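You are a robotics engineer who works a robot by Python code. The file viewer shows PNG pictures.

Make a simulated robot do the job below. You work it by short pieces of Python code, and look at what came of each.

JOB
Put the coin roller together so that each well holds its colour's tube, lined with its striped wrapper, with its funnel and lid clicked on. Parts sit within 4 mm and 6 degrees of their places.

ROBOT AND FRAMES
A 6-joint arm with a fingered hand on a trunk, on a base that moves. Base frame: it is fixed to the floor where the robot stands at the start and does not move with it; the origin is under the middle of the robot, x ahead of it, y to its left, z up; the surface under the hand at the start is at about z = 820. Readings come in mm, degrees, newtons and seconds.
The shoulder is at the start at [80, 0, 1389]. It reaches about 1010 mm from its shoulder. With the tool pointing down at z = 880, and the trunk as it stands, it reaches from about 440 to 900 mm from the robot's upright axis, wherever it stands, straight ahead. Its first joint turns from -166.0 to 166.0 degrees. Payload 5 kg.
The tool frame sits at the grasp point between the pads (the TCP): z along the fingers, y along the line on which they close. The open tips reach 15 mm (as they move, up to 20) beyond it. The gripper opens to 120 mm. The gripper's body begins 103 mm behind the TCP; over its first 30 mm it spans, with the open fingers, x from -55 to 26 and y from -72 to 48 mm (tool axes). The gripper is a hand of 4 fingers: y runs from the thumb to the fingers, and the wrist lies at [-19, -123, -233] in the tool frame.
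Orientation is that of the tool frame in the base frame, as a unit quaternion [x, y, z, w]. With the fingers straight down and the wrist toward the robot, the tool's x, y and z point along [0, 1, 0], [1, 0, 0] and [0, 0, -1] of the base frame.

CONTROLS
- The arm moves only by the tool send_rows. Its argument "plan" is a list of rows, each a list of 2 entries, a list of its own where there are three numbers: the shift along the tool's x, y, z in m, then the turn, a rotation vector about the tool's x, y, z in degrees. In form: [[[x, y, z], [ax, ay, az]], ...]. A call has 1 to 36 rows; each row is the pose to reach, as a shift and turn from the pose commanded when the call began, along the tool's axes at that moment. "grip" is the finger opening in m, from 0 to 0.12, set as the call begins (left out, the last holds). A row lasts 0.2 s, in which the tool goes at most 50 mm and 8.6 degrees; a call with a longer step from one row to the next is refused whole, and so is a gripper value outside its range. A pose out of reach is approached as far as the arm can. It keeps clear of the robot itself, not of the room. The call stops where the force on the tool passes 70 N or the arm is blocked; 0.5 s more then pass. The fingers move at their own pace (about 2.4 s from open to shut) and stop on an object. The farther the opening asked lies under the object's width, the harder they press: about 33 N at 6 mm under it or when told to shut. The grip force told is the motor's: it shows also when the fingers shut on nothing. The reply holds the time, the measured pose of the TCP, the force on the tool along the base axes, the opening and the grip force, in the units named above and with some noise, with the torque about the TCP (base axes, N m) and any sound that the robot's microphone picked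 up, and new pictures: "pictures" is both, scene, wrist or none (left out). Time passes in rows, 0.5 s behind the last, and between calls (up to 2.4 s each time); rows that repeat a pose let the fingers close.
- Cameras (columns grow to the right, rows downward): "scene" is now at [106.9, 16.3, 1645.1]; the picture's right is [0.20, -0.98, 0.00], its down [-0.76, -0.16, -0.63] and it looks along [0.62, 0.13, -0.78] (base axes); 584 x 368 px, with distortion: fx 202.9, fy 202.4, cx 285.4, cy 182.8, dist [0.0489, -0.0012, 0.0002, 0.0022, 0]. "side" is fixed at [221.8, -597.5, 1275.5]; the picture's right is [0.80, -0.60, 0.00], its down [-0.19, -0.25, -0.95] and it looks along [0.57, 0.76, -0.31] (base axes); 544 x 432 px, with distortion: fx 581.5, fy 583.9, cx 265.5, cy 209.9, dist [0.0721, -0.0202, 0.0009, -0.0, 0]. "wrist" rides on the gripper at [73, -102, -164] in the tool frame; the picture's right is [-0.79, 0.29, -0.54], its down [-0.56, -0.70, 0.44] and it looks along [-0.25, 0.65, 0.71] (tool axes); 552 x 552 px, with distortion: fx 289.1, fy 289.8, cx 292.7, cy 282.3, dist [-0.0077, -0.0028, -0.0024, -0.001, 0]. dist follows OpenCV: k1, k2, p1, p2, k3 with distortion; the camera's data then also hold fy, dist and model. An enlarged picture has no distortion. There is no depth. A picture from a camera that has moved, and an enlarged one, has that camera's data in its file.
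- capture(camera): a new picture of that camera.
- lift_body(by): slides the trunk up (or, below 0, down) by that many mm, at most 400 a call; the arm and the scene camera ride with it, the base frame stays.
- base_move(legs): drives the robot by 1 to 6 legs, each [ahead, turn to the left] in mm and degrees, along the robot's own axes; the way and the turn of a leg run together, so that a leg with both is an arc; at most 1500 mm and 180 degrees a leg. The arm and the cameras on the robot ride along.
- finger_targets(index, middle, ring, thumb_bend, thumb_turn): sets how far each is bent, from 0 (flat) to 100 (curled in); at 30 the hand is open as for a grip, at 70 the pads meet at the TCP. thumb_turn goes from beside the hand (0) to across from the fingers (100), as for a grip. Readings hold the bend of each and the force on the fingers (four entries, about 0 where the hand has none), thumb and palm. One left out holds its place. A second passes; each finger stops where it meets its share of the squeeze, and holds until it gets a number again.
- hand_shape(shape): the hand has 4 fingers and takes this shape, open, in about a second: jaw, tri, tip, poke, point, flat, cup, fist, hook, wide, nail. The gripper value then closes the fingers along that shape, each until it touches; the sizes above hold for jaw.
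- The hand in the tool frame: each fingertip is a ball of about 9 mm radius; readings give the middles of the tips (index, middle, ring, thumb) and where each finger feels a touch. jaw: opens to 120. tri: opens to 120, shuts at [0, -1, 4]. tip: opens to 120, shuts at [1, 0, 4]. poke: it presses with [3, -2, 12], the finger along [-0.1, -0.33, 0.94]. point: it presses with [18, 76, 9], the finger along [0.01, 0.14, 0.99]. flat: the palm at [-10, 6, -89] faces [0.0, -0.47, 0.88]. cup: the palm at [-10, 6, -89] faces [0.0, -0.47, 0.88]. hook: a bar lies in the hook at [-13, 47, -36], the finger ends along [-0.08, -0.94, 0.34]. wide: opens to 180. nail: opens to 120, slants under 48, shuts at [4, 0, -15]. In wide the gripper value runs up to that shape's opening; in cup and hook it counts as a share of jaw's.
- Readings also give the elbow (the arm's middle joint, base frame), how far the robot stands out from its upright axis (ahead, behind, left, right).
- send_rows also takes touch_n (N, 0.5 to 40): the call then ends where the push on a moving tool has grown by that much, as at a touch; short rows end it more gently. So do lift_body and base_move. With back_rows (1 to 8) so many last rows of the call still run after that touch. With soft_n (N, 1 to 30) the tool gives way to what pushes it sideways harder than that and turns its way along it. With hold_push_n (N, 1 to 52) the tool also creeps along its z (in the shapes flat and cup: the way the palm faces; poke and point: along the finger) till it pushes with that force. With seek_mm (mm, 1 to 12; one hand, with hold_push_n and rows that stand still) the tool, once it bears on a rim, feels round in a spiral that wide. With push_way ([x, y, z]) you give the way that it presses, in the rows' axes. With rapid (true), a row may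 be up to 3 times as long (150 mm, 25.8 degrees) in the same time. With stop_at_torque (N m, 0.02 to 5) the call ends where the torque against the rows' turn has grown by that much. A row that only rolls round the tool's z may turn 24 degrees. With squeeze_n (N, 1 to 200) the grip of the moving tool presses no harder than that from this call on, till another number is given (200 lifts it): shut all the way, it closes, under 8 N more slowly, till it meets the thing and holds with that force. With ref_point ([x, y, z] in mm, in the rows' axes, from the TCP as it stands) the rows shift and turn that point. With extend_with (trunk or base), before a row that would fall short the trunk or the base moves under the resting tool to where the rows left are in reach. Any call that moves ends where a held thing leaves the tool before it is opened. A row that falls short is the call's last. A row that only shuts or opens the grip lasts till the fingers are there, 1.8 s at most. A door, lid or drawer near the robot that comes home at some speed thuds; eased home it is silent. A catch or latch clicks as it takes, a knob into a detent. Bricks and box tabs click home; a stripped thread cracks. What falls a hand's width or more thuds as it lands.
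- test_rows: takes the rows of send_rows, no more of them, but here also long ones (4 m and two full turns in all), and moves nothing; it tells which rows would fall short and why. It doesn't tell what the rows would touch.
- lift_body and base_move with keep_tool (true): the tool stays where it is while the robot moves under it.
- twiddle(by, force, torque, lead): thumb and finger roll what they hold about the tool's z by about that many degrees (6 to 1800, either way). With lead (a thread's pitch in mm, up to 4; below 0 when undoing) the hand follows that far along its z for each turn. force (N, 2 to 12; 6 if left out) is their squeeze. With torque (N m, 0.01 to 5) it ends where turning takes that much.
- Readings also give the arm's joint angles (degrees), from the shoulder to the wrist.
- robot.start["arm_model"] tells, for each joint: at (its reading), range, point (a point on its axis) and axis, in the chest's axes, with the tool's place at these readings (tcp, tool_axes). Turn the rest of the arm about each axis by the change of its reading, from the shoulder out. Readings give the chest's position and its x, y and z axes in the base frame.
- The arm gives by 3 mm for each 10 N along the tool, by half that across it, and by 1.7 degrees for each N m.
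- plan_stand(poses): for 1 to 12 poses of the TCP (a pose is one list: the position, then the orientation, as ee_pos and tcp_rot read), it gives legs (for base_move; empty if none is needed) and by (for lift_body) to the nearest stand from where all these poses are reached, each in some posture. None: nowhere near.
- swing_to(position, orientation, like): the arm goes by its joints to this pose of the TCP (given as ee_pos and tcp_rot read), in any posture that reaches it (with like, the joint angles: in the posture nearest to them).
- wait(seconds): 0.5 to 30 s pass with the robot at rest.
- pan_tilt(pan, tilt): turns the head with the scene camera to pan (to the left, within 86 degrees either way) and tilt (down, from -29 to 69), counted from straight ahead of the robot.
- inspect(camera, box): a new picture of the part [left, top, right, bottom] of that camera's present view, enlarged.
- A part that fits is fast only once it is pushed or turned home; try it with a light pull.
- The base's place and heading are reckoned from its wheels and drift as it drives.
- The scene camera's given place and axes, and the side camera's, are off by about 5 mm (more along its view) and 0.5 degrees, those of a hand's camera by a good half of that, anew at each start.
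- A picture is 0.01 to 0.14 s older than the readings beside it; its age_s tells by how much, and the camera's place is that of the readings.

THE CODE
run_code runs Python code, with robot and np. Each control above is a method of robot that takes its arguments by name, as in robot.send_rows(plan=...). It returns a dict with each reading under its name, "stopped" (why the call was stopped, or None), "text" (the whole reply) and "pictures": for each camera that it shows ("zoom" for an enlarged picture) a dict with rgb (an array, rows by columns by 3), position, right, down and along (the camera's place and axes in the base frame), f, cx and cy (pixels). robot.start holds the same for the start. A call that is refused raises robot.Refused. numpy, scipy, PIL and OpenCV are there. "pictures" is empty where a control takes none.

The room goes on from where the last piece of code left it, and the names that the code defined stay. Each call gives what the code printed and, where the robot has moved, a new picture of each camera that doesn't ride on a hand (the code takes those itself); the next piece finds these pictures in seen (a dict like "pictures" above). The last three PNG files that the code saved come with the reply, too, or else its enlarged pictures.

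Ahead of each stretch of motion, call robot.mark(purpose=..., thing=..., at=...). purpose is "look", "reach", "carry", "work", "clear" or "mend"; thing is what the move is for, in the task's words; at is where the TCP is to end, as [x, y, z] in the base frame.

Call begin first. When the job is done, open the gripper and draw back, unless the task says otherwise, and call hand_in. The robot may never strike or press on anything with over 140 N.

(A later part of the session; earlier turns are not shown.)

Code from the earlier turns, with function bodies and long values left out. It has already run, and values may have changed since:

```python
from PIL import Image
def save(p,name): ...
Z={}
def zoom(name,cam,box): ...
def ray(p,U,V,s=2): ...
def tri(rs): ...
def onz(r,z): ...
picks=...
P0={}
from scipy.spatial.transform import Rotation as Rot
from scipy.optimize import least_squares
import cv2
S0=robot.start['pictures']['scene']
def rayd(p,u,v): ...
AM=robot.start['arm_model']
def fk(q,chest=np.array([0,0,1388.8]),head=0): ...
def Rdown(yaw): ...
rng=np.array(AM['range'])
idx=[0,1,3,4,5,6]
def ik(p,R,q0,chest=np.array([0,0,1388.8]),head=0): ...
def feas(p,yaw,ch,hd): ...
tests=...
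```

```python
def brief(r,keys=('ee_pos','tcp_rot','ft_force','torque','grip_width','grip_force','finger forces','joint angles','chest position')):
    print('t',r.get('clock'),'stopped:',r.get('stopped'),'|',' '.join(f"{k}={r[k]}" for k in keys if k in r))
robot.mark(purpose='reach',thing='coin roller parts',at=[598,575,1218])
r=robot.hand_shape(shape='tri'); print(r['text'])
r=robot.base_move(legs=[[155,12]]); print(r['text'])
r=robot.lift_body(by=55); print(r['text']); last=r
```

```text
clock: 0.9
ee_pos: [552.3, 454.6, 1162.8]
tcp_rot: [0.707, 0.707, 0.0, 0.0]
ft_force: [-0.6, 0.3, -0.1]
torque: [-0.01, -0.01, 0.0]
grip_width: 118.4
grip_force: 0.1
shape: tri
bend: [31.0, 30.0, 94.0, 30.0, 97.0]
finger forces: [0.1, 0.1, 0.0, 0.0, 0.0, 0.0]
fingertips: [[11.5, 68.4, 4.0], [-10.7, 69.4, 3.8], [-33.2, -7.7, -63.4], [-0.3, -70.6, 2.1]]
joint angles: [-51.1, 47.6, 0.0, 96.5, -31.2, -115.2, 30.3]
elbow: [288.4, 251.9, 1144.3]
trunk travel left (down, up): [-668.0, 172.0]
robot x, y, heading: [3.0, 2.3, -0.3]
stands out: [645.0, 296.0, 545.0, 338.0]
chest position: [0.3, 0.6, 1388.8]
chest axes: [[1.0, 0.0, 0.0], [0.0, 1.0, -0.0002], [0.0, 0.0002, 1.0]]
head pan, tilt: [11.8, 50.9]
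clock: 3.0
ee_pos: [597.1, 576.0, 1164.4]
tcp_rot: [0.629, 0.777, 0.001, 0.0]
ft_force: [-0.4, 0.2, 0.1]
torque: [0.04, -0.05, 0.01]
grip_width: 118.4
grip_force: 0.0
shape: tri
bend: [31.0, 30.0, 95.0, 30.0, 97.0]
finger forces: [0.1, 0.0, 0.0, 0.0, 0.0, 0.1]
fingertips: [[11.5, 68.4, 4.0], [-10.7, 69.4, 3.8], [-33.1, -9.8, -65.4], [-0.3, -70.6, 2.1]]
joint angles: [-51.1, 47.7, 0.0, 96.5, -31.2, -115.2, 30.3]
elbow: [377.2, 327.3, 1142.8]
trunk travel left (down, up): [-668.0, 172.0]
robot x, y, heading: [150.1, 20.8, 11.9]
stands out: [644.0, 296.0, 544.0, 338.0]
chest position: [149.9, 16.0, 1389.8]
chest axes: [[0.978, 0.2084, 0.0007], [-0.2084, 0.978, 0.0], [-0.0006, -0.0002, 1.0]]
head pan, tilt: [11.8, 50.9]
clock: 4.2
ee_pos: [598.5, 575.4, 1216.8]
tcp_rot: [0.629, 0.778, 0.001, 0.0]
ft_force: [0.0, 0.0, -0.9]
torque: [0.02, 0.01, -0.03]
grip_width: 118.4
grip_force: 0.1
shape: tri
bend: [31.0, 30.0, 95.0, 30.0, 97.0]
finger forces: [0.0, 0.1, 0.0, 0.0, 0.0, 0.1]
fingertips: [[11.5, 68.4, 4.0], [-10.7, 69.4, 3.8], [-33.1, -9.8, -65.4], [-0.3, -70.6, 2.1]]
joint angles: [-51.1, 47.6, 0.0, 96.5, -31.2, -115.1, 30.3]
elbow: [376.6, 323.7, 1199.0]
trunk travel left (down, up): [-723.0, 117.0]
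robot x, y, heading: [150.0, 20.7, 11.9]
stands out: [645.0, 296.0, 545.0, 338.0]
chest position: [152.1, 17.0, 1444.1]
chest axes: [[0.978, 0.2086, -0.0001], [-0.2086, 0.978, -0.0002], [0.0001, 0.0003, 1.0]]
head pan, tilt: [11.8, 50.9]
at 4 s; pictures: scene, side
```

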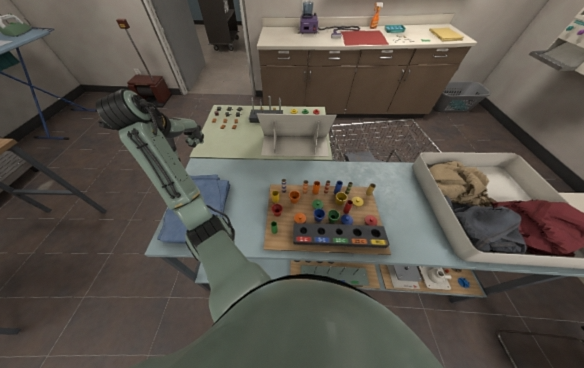

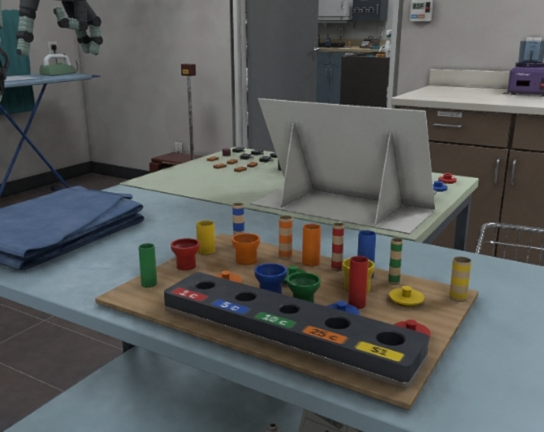

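```python
IM={}
def grab(name,cam,box=None):
    r=robot.inspect(camera=cam,box=[int(round(b)) for b in box]) if box is not None else robot.capture(camera=cam)
    p=dict(r['pictures']['zoom' if box is not None else cam]); p['cam']=cam
    p['ee']=np.array(r.get('ee_pos',last['ee_pos']),float); p['rot']=np.array(r.get('tcp_rot',last['tcp_rot']),float)
    IM[name]=p; return p
def show(p,name,s=2):
    im=Image.fromarray(p['rgb'] if isinstance(p,dict) else p); im.resize((int(im.width*s),int(im.height*s)),Image.LANCZOS).save(name+'.png')
for i,b in enumerate([[262,174,352,231],[310,174,400,231],[262,200,352,257],[310,200,400,257]]):
    grab(f's1_{i}','scene',b)
n=0
for u in (130,195,260,325,390):
    for v in (195,240,285):
        grab(f'd1_{n}','side',[u,v,u+90,v+72]); n+=1
r=robot.inspect(camera='side',box=[0,0,120,90]); print(r.keys()); print(r['text'])
show(r['pictures']['zoom'],'hand',1.5)
show(IM['s1_0'],'a');show(IM['s1_3'],'b')
print({k:v for k,v in IM['s1_0'].items() if k!='rgb'})
```

```text
dict_keys(['stopped', 'text', '4.63 times; it has an f, cx and cy of its own', 'pictures'])
4.63 times; it has an f, cx and cy of its own
{'position': array([ 252.6,   55. , 1700.5]), 'right': array([ 0.4, -0.9,  0. ]), 'down': array([-0.7, -0.3, -0.6]), 'along': array([ 0.6,  0.3, -0.8]), 'f': 1323.6, 'cx': 152.5, 'cy': 57.6, 'age_s': 0.025, 'cam': 'scene', 'ee': array([ 598.5,  575.4, 1216.8]), 'rot': array([0.6, 0.8, 0. , 0. ])}
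at 4 s; pictures: hand.png, a.png, b.png
```

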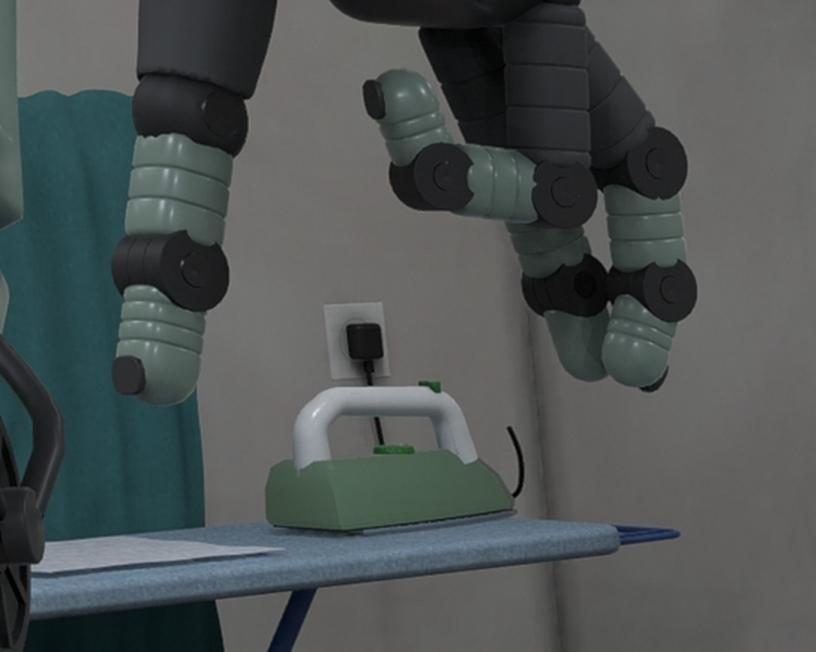

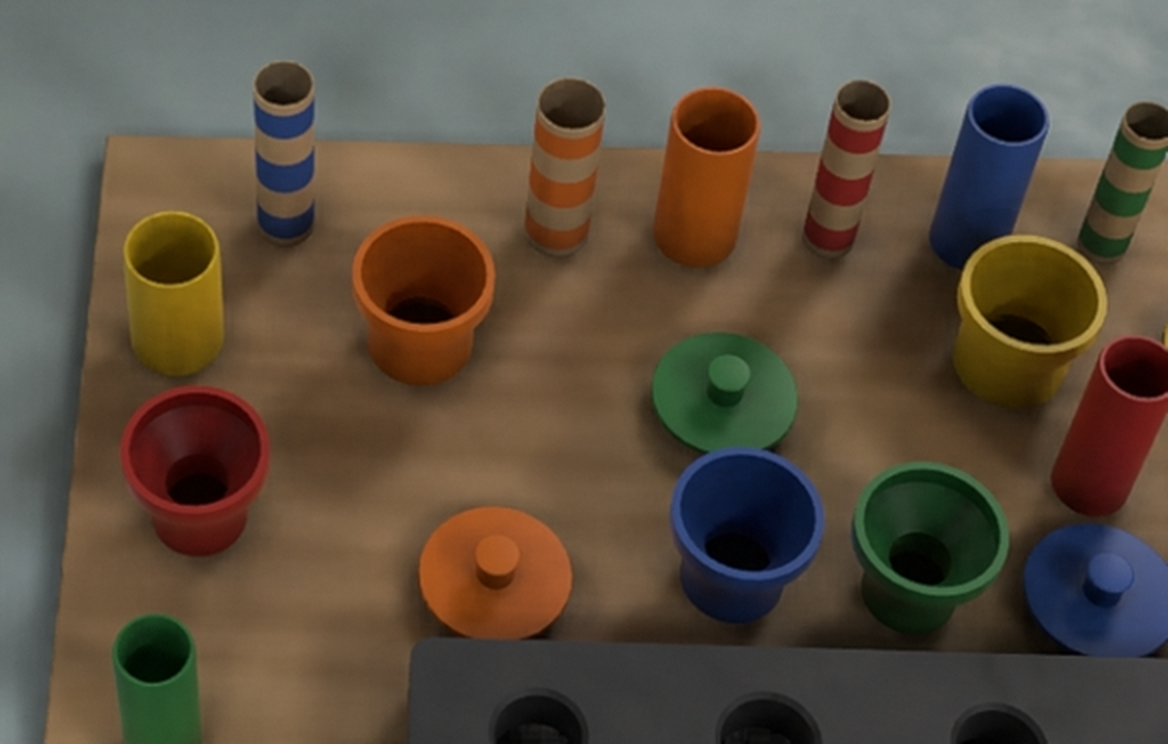

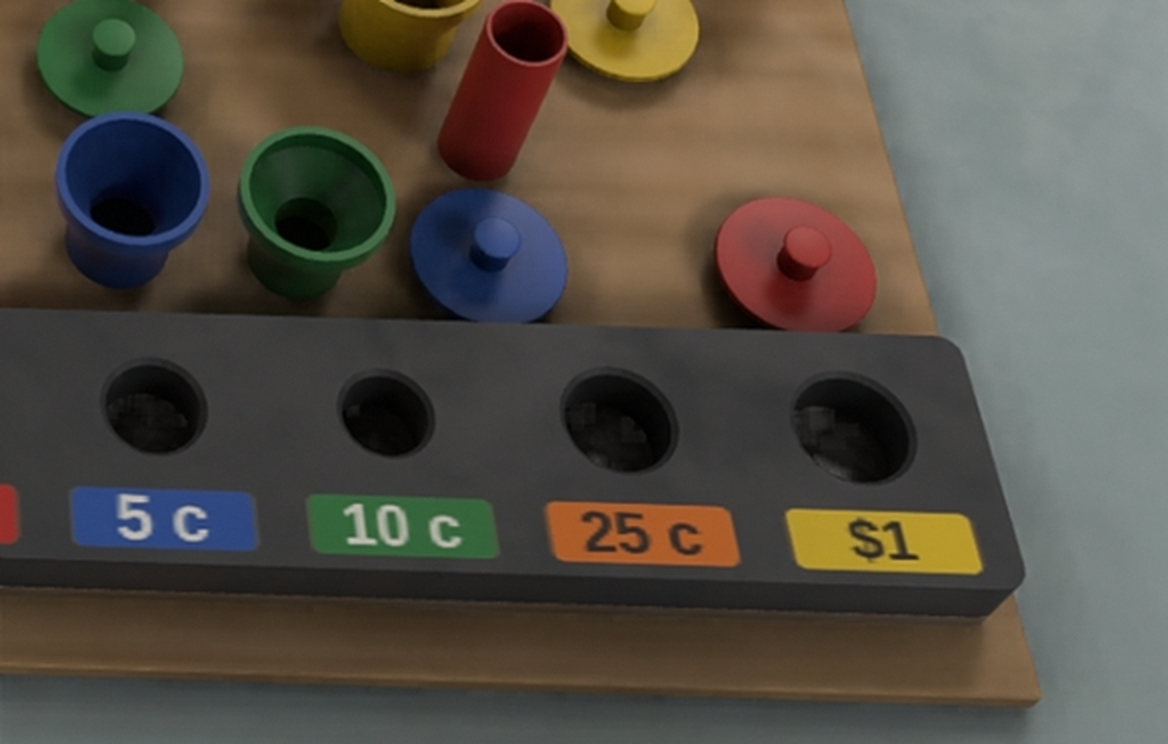

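```python
from scipy.ndimage import map_coordinates, gaussian_filter
from scipy.optimize import minimize
CAL={'scene':np.zeros(6),'side':np.zeros(6),'wrist':np.zeros(6)}
def campose(p,cal=None):
    cal=CAL if cal is None else cal
    R=np.array([p['right'],p['down'],p['along']],float).T
    U,_,Vt=np.linalg.svd(R);R=U@Vt
    c=cal[p['cam']]
    return np.array(p['position'],float)+R@c[:3], R@Rot.from_rotvec(np.radians(c[3:])).as_matrix()
def proj(p,X,cal=None,pose=None):
    o,R=campose(p,cal) if pose is None else pose
    Y=(np.atleast_2d(X)-o)@R
    x=Y[:,0]/Y[:,2];y=Y[:,1]/Y[:,2]
    if 'dist' in p:
        k1,k2,p1,p2,k3=p['dist'];r2=x*x+y*y;k=1+k1*r2+k2*r2*r2
        x,y=x*k+2*p1*x*y+p2*(r2+2*x*x),y*k+p1*(r2+2*y*y)+2*p2*x*y
    return np.c_[p['f']*x+p['cx'],p.get('fy',p['f'])*y+p['cy']]
def cray(p,u,v,cal=None):
    o,R=campose(p,cal)
    if 'dist' in p:
        K=np.array([[p['f'],0,p['cx']],[0,p.get('fy',p['f']),p['cy']],[0,0,1]])
        x,y=cv2.undistortPoints(np.array([[[u,v]]],float),K,np.array(p['dist'],float))[0,0]
    else: x,y=(u-p['cx'])/p['f'],(v-p['cy'])/p['f']
    d=R@np.array([x,y,1]);return o,d/np.linalg.norm(d)
def circ(C,r,n=72,a0=0,a1=360):
    t=np.radians(np.linspace(a0,a1,n,endpoint=False))
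    return np.array(C)+r*np.c_[np.cos(t),np.sin(t),0*t]
def gimg(p,s=0.7):
    k=f'g{s}'
    if k not in p: p[k]=[gaussian_filter(np.sqrt(p['rgb'][...,c].astype(float)),s) for c in range(3)]
    return p[k]
def edge_resp(p,uv,nrm,pol,eps=0.8,s=0.7):
    G=gimg(p,s);a=uv+eps*nrm;b=uv-eps*nrm
    d=np.array([map_coordinates(g,[a[:,1],a[:,0]],order=1,mode='nearest')-map_coordinates(g,[b[:,1],b[:,0]],order=1,mode='nearest') for g in G])
    v=np.linalg.norm(d,axis=0) if pol==0 else pol*d.sum(0)/1.7
    return np.sign(v)*np.sqrt(np.abs(v)+.05)-np.sign(v)*np.sqrt(.05)
def cscore(p,C,r,pol,pose,arcs=((0,360),),s=0.7,eps=0.8):
    X=np.vstack([circ(C,r,max(8,int((b-a)/4)),a,b) for a,b in arcs])
    T=np.c_[-(X-C)[:,1],(X-C)[:,0],0*X[:,0]]/r
    uv=proj(p,X,pose=pose);t=proj(p,X+.1*T,pose=pose)-uv
    n=np.c_[t[:,1],-t[:,0]];n/=np.linalg.norm(n,axis=1)[:,None]
    n*=np.sign(np.sum(n*(uv-proj(p,C,pose=pose)),1))[:,None]
    return edge_resp(p,uv,n,pol,eps,s).mean()
def fitc(p,C,r,pol=1,span=4,dr=(0,),arcs=((0,360),),fixr=False):
    pose=campose(p);C=np.array(C,float);o,R=pose
    D=np.linalg.norm(C-o);px=D/p['f']
    def cen(a,b):
        d=C+R[:,0]*a+R[:,1]*b-o
        return o+d*(C[2]-o[2])/d[2]
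    st=max(px*1.5,span/6)
    g=np.arange(-span,span+.01,st);sm=max(1.0,round(st/px*.6,1))
    best=max((cscore(p,cen(a,b),r+d,pol,pose,arcs,sm,sm),a,b,d) for a in g for b in g for d in dr)
    x=np.array(best[1:])
    for s_ in (sm,0.7):
        res=minimize(lambda x:-cscore(p,cen(x[0],x[1]),r+(0 if fixr else x[2]),pol,pose,arcs,s_,max(.8,s_)),x,method='Nelder-Mead',options=dict(xatol=.01,fatol=1e-4,initial_simplex=np.vstack([x,x+np.eye(3)*px])))
        x=res.x
    return cen(x[0],x[1]),r+(0 if fixr else x[2]),-res.fun
def overlay(p,curves,s=2,crop=None):
    im=cv2.resize(p['rgb'],None,fx=s,fy=s,interpolation=cv2.INTER_CUBIC)
    for X in curves:
        for u,v in proj(p,X):
            cv2.circle(im,(int(round((u+.5)*s-.5)),int(round((v+.5)*s-.5))),0 if s<2 else 1,(0,255,255),-1)
    return im
def inview(p,C,r,m=3):
    uv=proj(p,circ(C,r,16));h,w=p['rgb'].shape[:2]
    return min(uv[:,0].min(),uv[:,1].min(),w-uv[:,0].max(),h-uv[:,1].max())
coin={'r':19.05,'b':21.2,'g':17.9,'o':24.3,'y':26.5}
def guess(k):
    t,c=k
    return {'T':(coin[c]/2+3.7,1),'W':(coin[c]/2+.7,1),'F':(24,1),'H':(coin[c]/2+8,1),'L':(8.5,0)}[t]
OB={}
for pre in ('s1_','d1_'):
    for k in sorted(P0):
        r0,pol=guess(k)
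        nm=max([n for n in IM if n.startswith(pre)],key=lambda n:inview(IM[n],P0[k],r0))
        C,r,s=fitc(IM[nm],P0[k],r0,pol,span=6,dr=(-1,0,1))
        OB[(pre,k)]=(nm,C,r,s)
        print(pre,k,nm,C-P0[k],round(r,2),round(s,2))
for i,nm in enumerate(['s1_0','s1_1','s1_3']):
    show(overlay(IM[nm],[circ(v[1],v[2],30) for k,v in OB.items() if k[0]=='s1_']),'abc'[i],1)
```

```text
s1_ Fb s1_0 [0.7 1.6 0. ] 23.72 1.91
s1_ Fg s1_0 [1.4 1.4 0. ] 23.74 1.99
s1_ Fo s1_0 [ 1.6  2.4 -0. ] 23.76 1.96
s1_ Fr s1_0 [-0.4  1.7  0. ] 23.75 1.75
s1_ Fy s1_1 [2.2 1.1 0. ] 23.75 2.23
s1_ Hb s1_2 [-0.2  1.5  0. ] 15.97 1.48
s1_ Hg s1_3 [0.  1.3 0. ] 14.29 1.59
s1_ Ho s1_3 [1.8 1.2 0. ] 19.39 1.22
s1_ Hr s1_2 [-0.4  1.6  0. ] 14.92 1.55
s1_ Hy s1_3 [0.1 2.1 0. ] 18.81 1.29
s1_ Lb s1_3 [1.9 1.9 0. ] 7.7 1.02
s1_ Lg s1_0 [1.7 1.8 0. ] 7.97 1.23
s1_ Lo s1_2 [0.5 1.5 0. ] 7.9 0.99
s1_ Lr s1_3 [-8.1  6.2  0. ] 4.29 1.41
s1_ Ly s1_1 [-9.2  2.8  0. ] 6.24 1.35
s1_ Tb s1_0 [ 2.5  1.2 -0. ] 13.6 2.24
s1_ Tg s1_2 [-0.1  1.9  0. ] 11.99 1.86
s1_ To s1_0 [1.8 1.7 0. ] 15.15 2.07
s1_ Tr s1_1 [2.1 0.5 0. ] 12.42 2.28
s1_ Ty s1_0 [0.5 2.2 0. ] 16.16 1.86
s1_ Wb s1_0 [0.8 2.5 0. ] 10.54 1.92
s1_ Wg s1_1 [3.2 1.2 0. ] 8.94 2.13
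s1_ Wo s1_0 [1.8 2.4 0. ] 12.17 1.92
s1_ Wr s1_0 [2.7 1.8 0. ] 9.55 2.09
s1_ Wy s1_1 [3.7 1.  0. ] 13.32 2.11
d1_ Fb d1_4 [-4.1 -2.1  0. ] 23.56 1.56
d1_ Fg d1_7 [-3.3 -1.1  0. ] 23.63 1.45
d1_ Fo d1_3 [-3.  -1.7 -0. ] 23.6 1.61
d1_ Fr d1_0 [-3.4 -2.5  0. ] 23.57 1.67
d1_ Fy d1_10 [-3.9 -1.4  0. ] 23.66 0.99
d1_ Hb d1_4 [-4.2 -4.   0. ] 15.39 1.27
d1_ Hg d1_8 [-4.8 -3.7  0. ] 13.88 1.31
d1_ Ho d1_11 [-5.3 -3.1  0. ] 16.97 1.22
d1_ Hr d1_1 [-2.4 -1.6  0. ] 16.84 1.09
d1_ Hy d1_11 [-6.1 -2.2  0. ] 18.24 1.25
d1_ Lb d1_11 [-3.  -1.2  0. ] 8.16 1.15
d1_ Lg d1_7 [-3.4 -1.7  0. ] 8.26 0.96
d1_ Lo d1_4 [-2.5 -1.8  0. ] 8.04 0.98
d1_ Lr d1_14 [-3.7 -1.   0. ] 8.07 1.16
d1_ Ly d1_13 [-4.6 -1.5  0. ] 8.17 1.02
d1_ Tb d1_9 [-5.1 -2.7  0. ] 13.67 1.42
d1_ Tg d1_0 [-2.1 -1.2  0. ] 12.0 1.76
d1_ To d1_6 [-4.8 -3.   0. ] 15.11 1.48
d1_ Tr d1_10 [-4.2 -2.2  0. ] 12.57 1.41
d1_ Ty d1_0 [-3.1 -2.1  0. ] 16.21 1.49
d1_ Wb d1_3 [-4.  -2.8  0. ] 10.55 1.5
d1_ Wg d1_9 [-5.1 -2.6  0. ] 8.87 1.62
d1_ Wo d1_6 [-4.4 -3.1  0. ] 11.97 1.46
d1_ Wr d1_9 [-4.5 -2.8  0. ] 9.45 1.58
d1_ Wy d1_13 [-5.5 -2.  -0. ] 13.2 1.68
at 4 s; pictures: a.png, b.png, c.png
```

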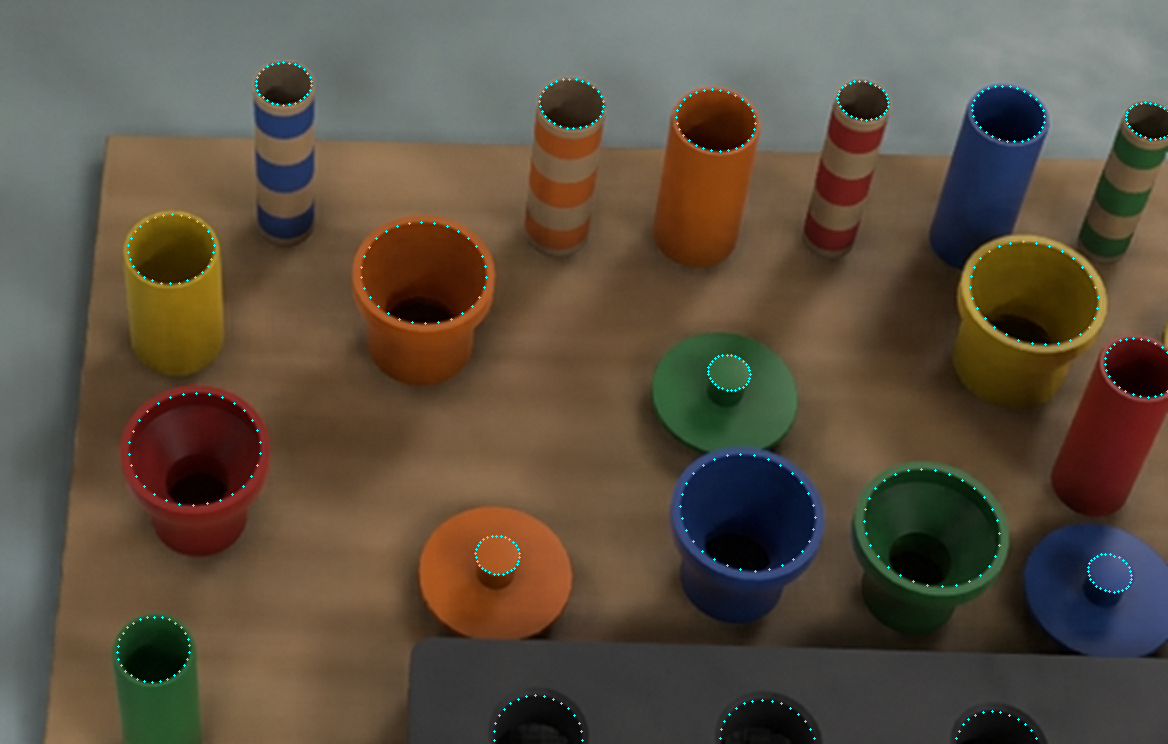

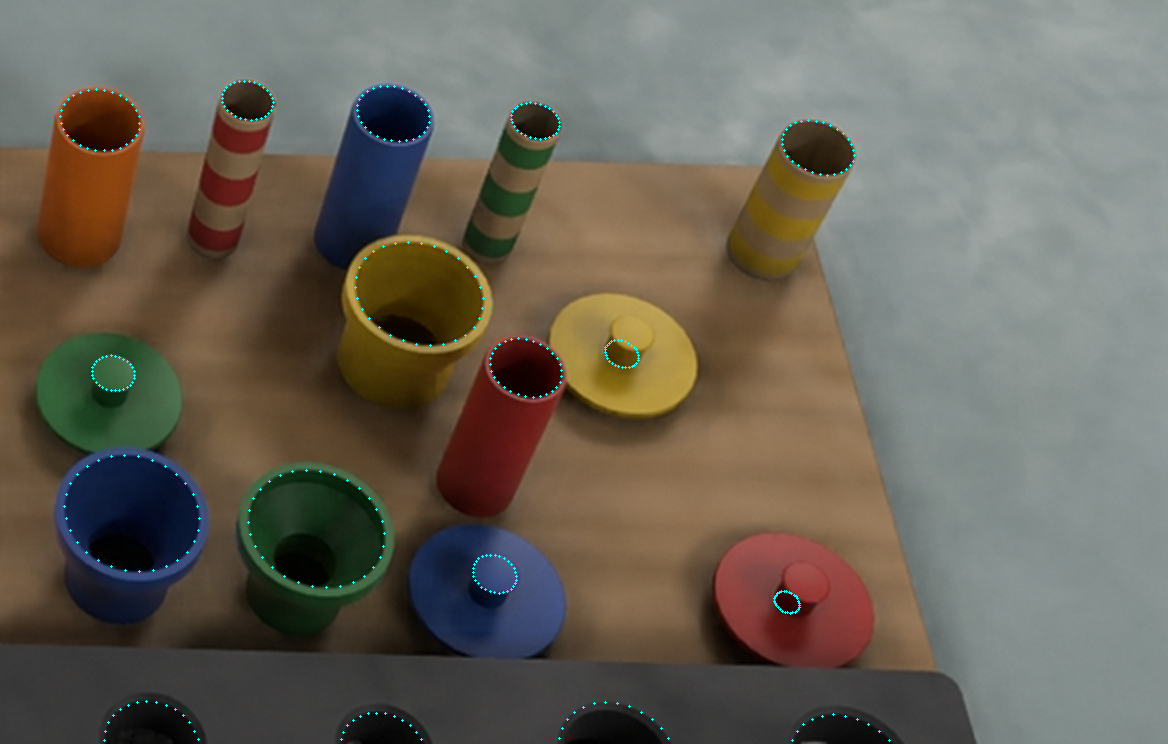

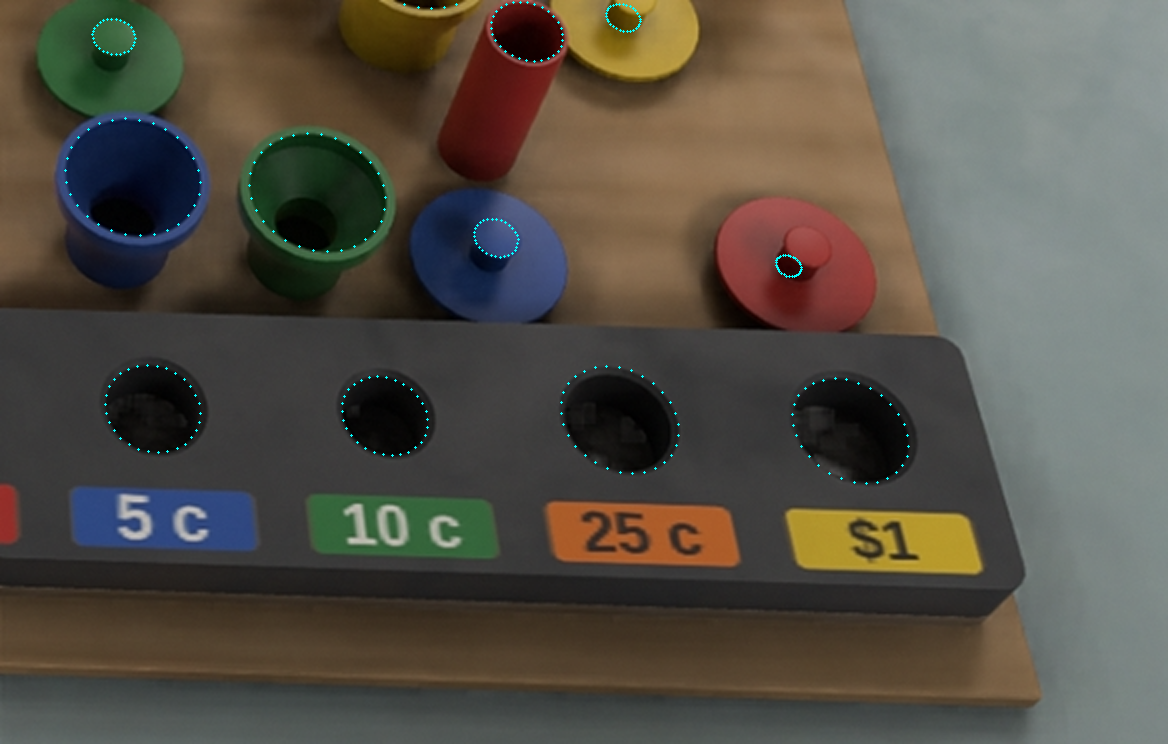

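```python
def pose(r=None):
    r=last if r is None else r
    return np.array(r['ee_pos'],float),Rot.from_quat(r['tcp_rot']).as_matrix()
def yaw_of(R): return np.degrees(np.arctan2(R[1,1],R[0,1]))
def curve(pts,blend):
    pts=[np.array(p,float) for p in pts];out=[pts[0]]
    for i in range(1,len(pts)-1):
        a,b,c=pts[i-1:i+2];la=np.linalg.norm(b-a);lc=np.linalg.norm(c-b)
        bl=blend[i-1] if hasattr(blend,'__len__') else blend
        da=min(bl,la*(1 if i==1 else .5));dc=min(bl,lc*(1 if i==len(pts)-2 else .5))
        A=b+(a-b)*da/la;C=b+(c-b)*dc/lc
        for t in np.linspace(0,1,21): out.append((1-t)**2*A+2*t*(1-t)*b+t*t*C)
    out.append(pts[-1]);out=np.array(out)
    s=np.r_[0,np.cumsum(np.linalg.norm(np.diff(out,axis=0),axis=1))]
    return out,s
def path(pts,R1,blend=40,vmax=42,turn=(0.1,0.9),nmin=1,start=None):
    p0,R0=pose() if start is None else start
    out,s=curve([p0]+list(pts),blend);L=s[-1]
    rv=Rot.from_matrix(R0.T@R1).as_rotvec();ang=np.degrees(np.linalg.norm(rv))
    for n in range(nmin,37):
        t=np.arange(n+1)/n;ra=min(.5,3.0/n)
        tt=np.linspace(0,1,400);v=np.minimum(1,np.minimum(tt,1-tt)/ra+.04);c=np.r_[0,np.cumsum(v[1:]+v[:-1])];c/=c[-1]
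        u=np.interp(t,tt,c)
        w=np.clip((u-turn[0])/(turn[1]-turn[0]),0,1);w=.5*w+.5*w*w*(3-2*w)
        if np.diff(u).max()*L<=vmax and np.diff(w).max()*ang<=7.8: break
    P=np.array([np.interp(u*L,s,out[:,i]) for i in range(3)]).T
    return [(P[i],R0@Rot.from_rotvec(rv*w[i]).as_matrix()) for i in range(1,n+1)]
def rows_of(ps,start=None):
    p0,R0=pose() if start is None else start
    return [[(R0.T@(p-p0)/1000).round(6).tolist(),np.degrees(Rot.from_matrix(R0.T@R).as_rotvec()).round(4).tolist()] for p,R in ps]
LOG=[]
def send(rows,quiet=False,**kw):
    global last
    r=robot.send_rows(plan=rows,**kw);last=r;LOG.append(r)
    if not quiet: rep(r)
    return r
STD={'stopped','text','pictures','clock','ee_pos','tcp_rot','ft_force','torque','grip_width','grip_force','shape','bend','finger forces','fingertips','joint angles','elbow','trunk travel left (down, up)','robot x, y, heading','stands out','chest position','chest axes','head pan, tilt'}
def rep(r):
    p,R=pose(r)
    print(f"t={r['clock']} stop={r['stopped']} p={p} yaw={yaw_of(R):.1f} tilt={np.degrees(R[:2,2]).round(2).tolist()} F={r['ft_force']} M={r['torque']} w={r['grip_width']} gf={r['grip_force']} ff={r['finger forces']}",{k:v for k,v in r.items() if k not in STD})
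def go(pts,R1,grip=None,blend=40,vmax=42,turn=(0.1,0.9),nmin=1,test=True,**kw):
    rows=rows_of(path(pts,R1,blend,vmax,turn,nmin))
    if test:
        t=robot.test_rows(plan=rows)['text']
        if test=='only': print(len(rows),t); return
        if t!=OKTEXT(len(rows)): print('NOT SENT',t); raise RuntimeError(t)
    if grip is not None: kw['grip']=grip/1000
    return send(rows,**kw)
go([[606,440,1030],[614,268,1005],[614,268,965]],Rdown(21.7),blend=[90,35],test='only')
grab('w0','wrist');show(IM['w0'],'a',1.5)
```

```text
13 every row is in reach
fingertips at the last pose, as now bent (base frame): [[672.0, 303.0, 963.0], [681.0, 283.0, 962.0], [617.0, 234.0, 1032.0], [548.0, 242.0, 965.0]]
at 4 s; pictures: scene, side, a.png
```

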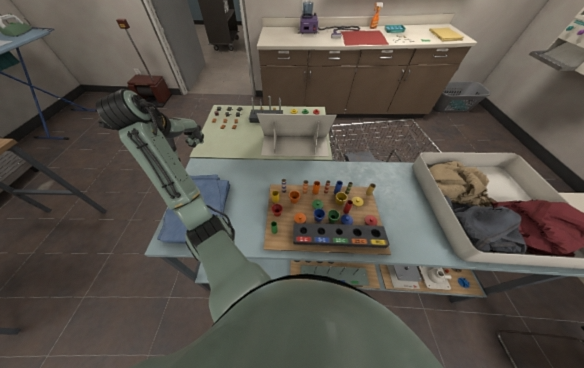

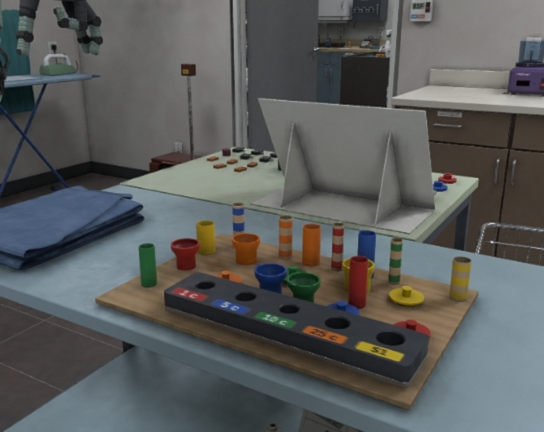

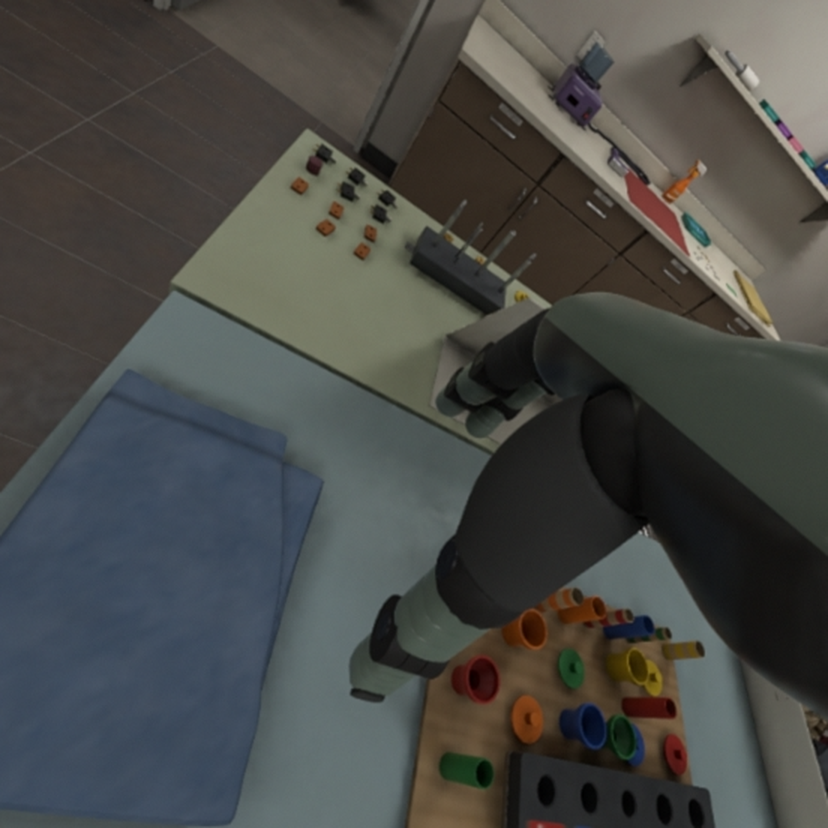

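```python
def go(pts,R1,grip=None,blend=40,vmax=42,turn=(0.1,0.9),nmin=1,test=True,extra=(),**kw):
    ps=path(pts,R1,blend,vmax,turn,nmin)+list(extra)
    rows=rows_of(ps)
    if test:
        t=robot.test_rows(plan=rows)['text']
        if test=='only': print(len(rows),t); return
        if not t.startswith('every row is in reach'): raise RuntimeError(t)
    if grip is not None: kw['grip']=grip/1000
    return send(rows,**kw)
grab('w0_a','wrist',[275,395,395,515]);grab('w0_b','wrist',[355,400,475,520]);grab('w0_c','wrist',[340,440,450,550])
robot.mark(purpose='reach',thing='green tube',at=[614,268,895])
r=go([[606,440,1030],[614,268,1005],[614,268,960]],Rdown(21.7),grip=48,blend=[90,35])
print(r['text'])
grab('w1','wrist');show(IM['w1'],'a',1.5)
grab('d2','side',[90,100,270,300]);show(IM['d2'],'b',2)
```

```text
t=7.2 stop=None p=[612.3 267.8 961.5] yaw=21.6 tilt=[-0.13, -0.19] F=[-0.1, -0.9, -0.1] M=[-0.01, 0.0, 0.0] w=46.0 gf=0.1 ff=[0.0, 0.0, 0.1, 0.1, 0.0, 0.0] {"joints allow a turn about the tool's z of": [60.0, -80.0]}
clock: 7.2
ee_pos: [612.3, 267.8, 961.5]
tcp_rot: [0.562, 0.827, -0.002, 0.0]
ft_force: [-0.1, -0.9, -0.1]
torque: [-0.01, 0.0, 0.0]
grip_width: 46.0
grip_force: 0.1
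shape: tri
bend: [54.0, 54.0, 95.0, 55.0, 100.0]
finger forces: [0.0, 0.0, 0.1, 0.1, 0.0, 0.0]
fingertips: [[10.8, 32.7, 5.3], [-12.3, 33.1, 5.5], [-32.8, -7.7, -65.0], [-0.6, -33.6, 3.0]]
joint angles: [-19.7, -2.2, 0.0, 126.5, -6.1, -87.9, 8.3]
elbow: [248.4, 43.5, 1033.1]
joints allow a turn about the tool's z of: [60.0, -80.0]
trunk travel left (down, up): [-723.0, 117.0]
robot x, y, heading: [150.0, 20.7, 11.9]
stands out: [583.0, 296.0, 338.0, 338.0]
chest position: [152.0, 16.6, 1444.1]
chest axes: [[0.978, 0.2086, 0.0], [-0.2086, 0.978, 0.0], [0.0, 0.0, 1.0]]
head pan, tilt: [11.8, 50.9]
at 7 s; pictures: scene, side, a.png, b.png
```

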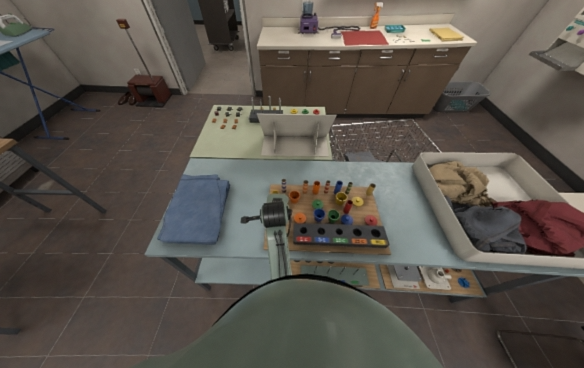

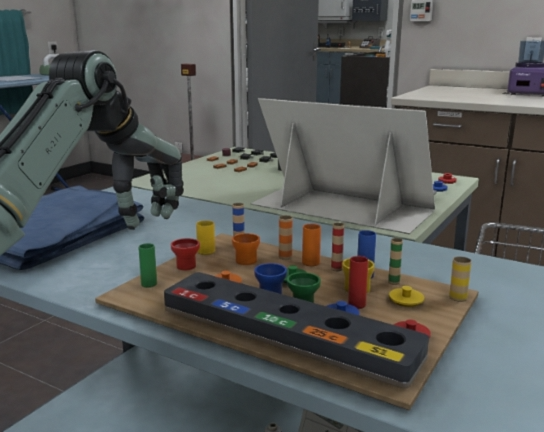

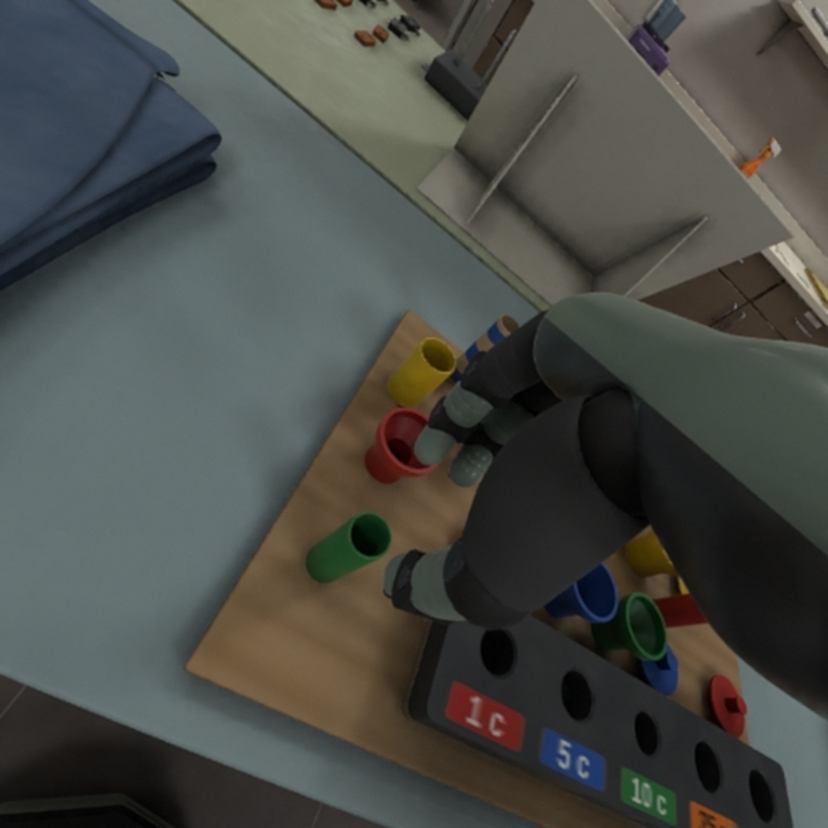

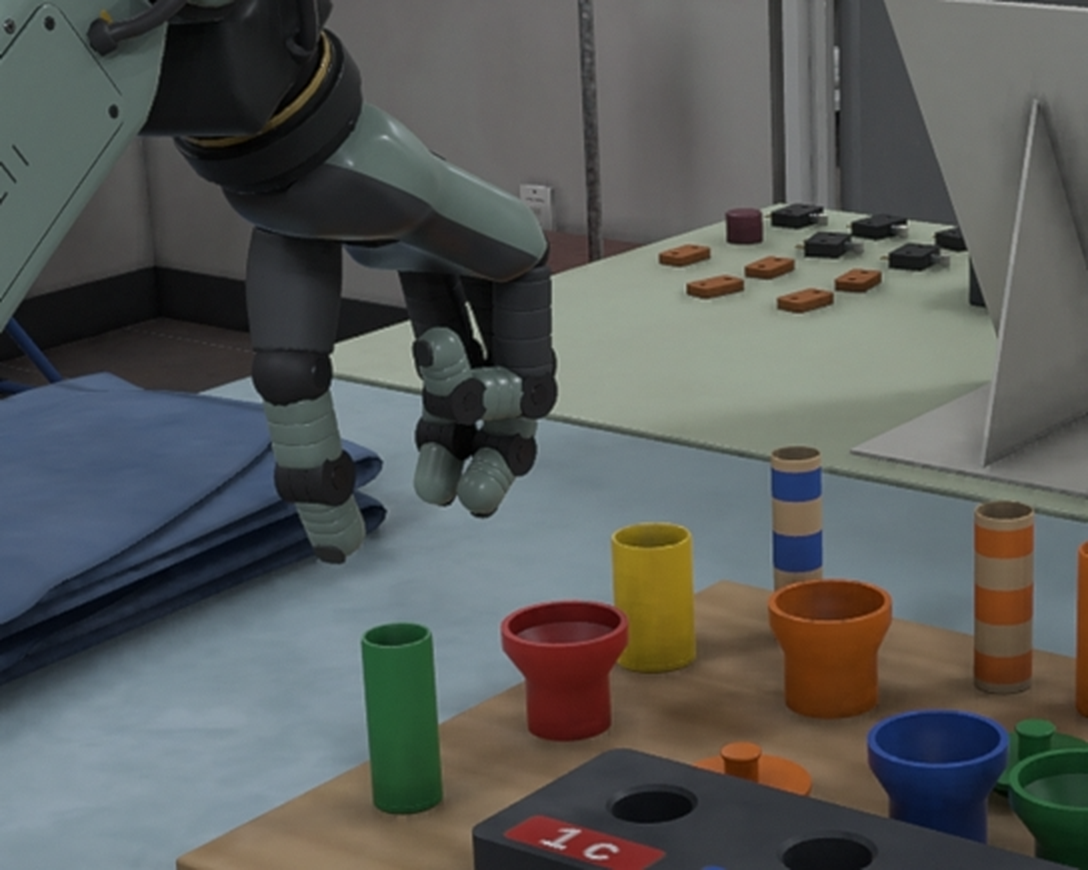

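```python
def tips_w(r=None):
    r=last if r is None else r
    p,R=pose(r);return p+np.array(r['fingertips'])@R.T
REF={}
def camnow(cam):
    p=dict(robot.capture(camera=cam)['pictures'][cam]);p['cam']=cam;REF[cam]=p;return p
def grab_at(name,cam,X,zoomf=6,fresh=False):
    if fresh or cam not in REF: camnow(cam)
    p=REF[cam];h,w=p['rgb'].shape[:2];u,v=proj(p,X)[0];a,b=w/zoomf/2,h/zoomf/2
    u=np.clip(u,a,w-a-1);v=np.clip(v,b,h-b-1)
    q=grab(name,cam,[u-a,v-b,u+a,v+b]);q['tips']=tips_w();return q
def mosaic(ims,name,cols=2):
    h=max(i.shape[0] for i in ims);w=max(i.shape[1] for i in ims);rows=-(-len(ims)//cols)
    M=np.zeros((h*rows,w*cols,3),np.uint8)
    for k,i in enumerate(ims): M[k//cols*h:k//cols*h+i.shape[0],k%cols*w:k%cols*w+i.shape[1]]=i
    Image.fromarray(M).save(name+'.png')
def ball(p,C,r,n=40):
    o,R=campose(p);d=C-o;d/=np.linalg.norm(d);a=np.cross(d,R[:,1]);a/=np.linalg.norm(a);b=np.cross(d,a)
    t=np.linspace(0,2*np.pi,n,endpoint=False);return C+r*(np.outer(np.cos(t),a)+np.outer(np.sin(t),b))
camnow('wrist');camnow('side')
T=tips_w();ims=[]
for k in ['Tg','Ty','Fr','Hr','Hg','Hy','Fg','Lr']:
    p=grab_at('w1_'+k,'wrist',P0[k],5)
    ims.append(overlay(p,[circ(P0[j],guess(j)[0],30) for j in P0 if np.linalg.norm(P0[j]-P0[k])<130],1))
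mosaic(ims[:6],'a',3)
p=grab_at('d2_tips','side',T[[0,1,3]].mean(0)-[0,0,10],6)
show(overlay(p,[ball(p,t,9) for t in T],2),'b',1)
p=grab_at('w1_tips','wrist',T[[0,1,3]].mean(0),3.5)
show(overlay(p,[ball(p,t,9) for t in T],2),'c',1)
```

```text
at 7 s; pictures: a.png, b.png, c.png
```

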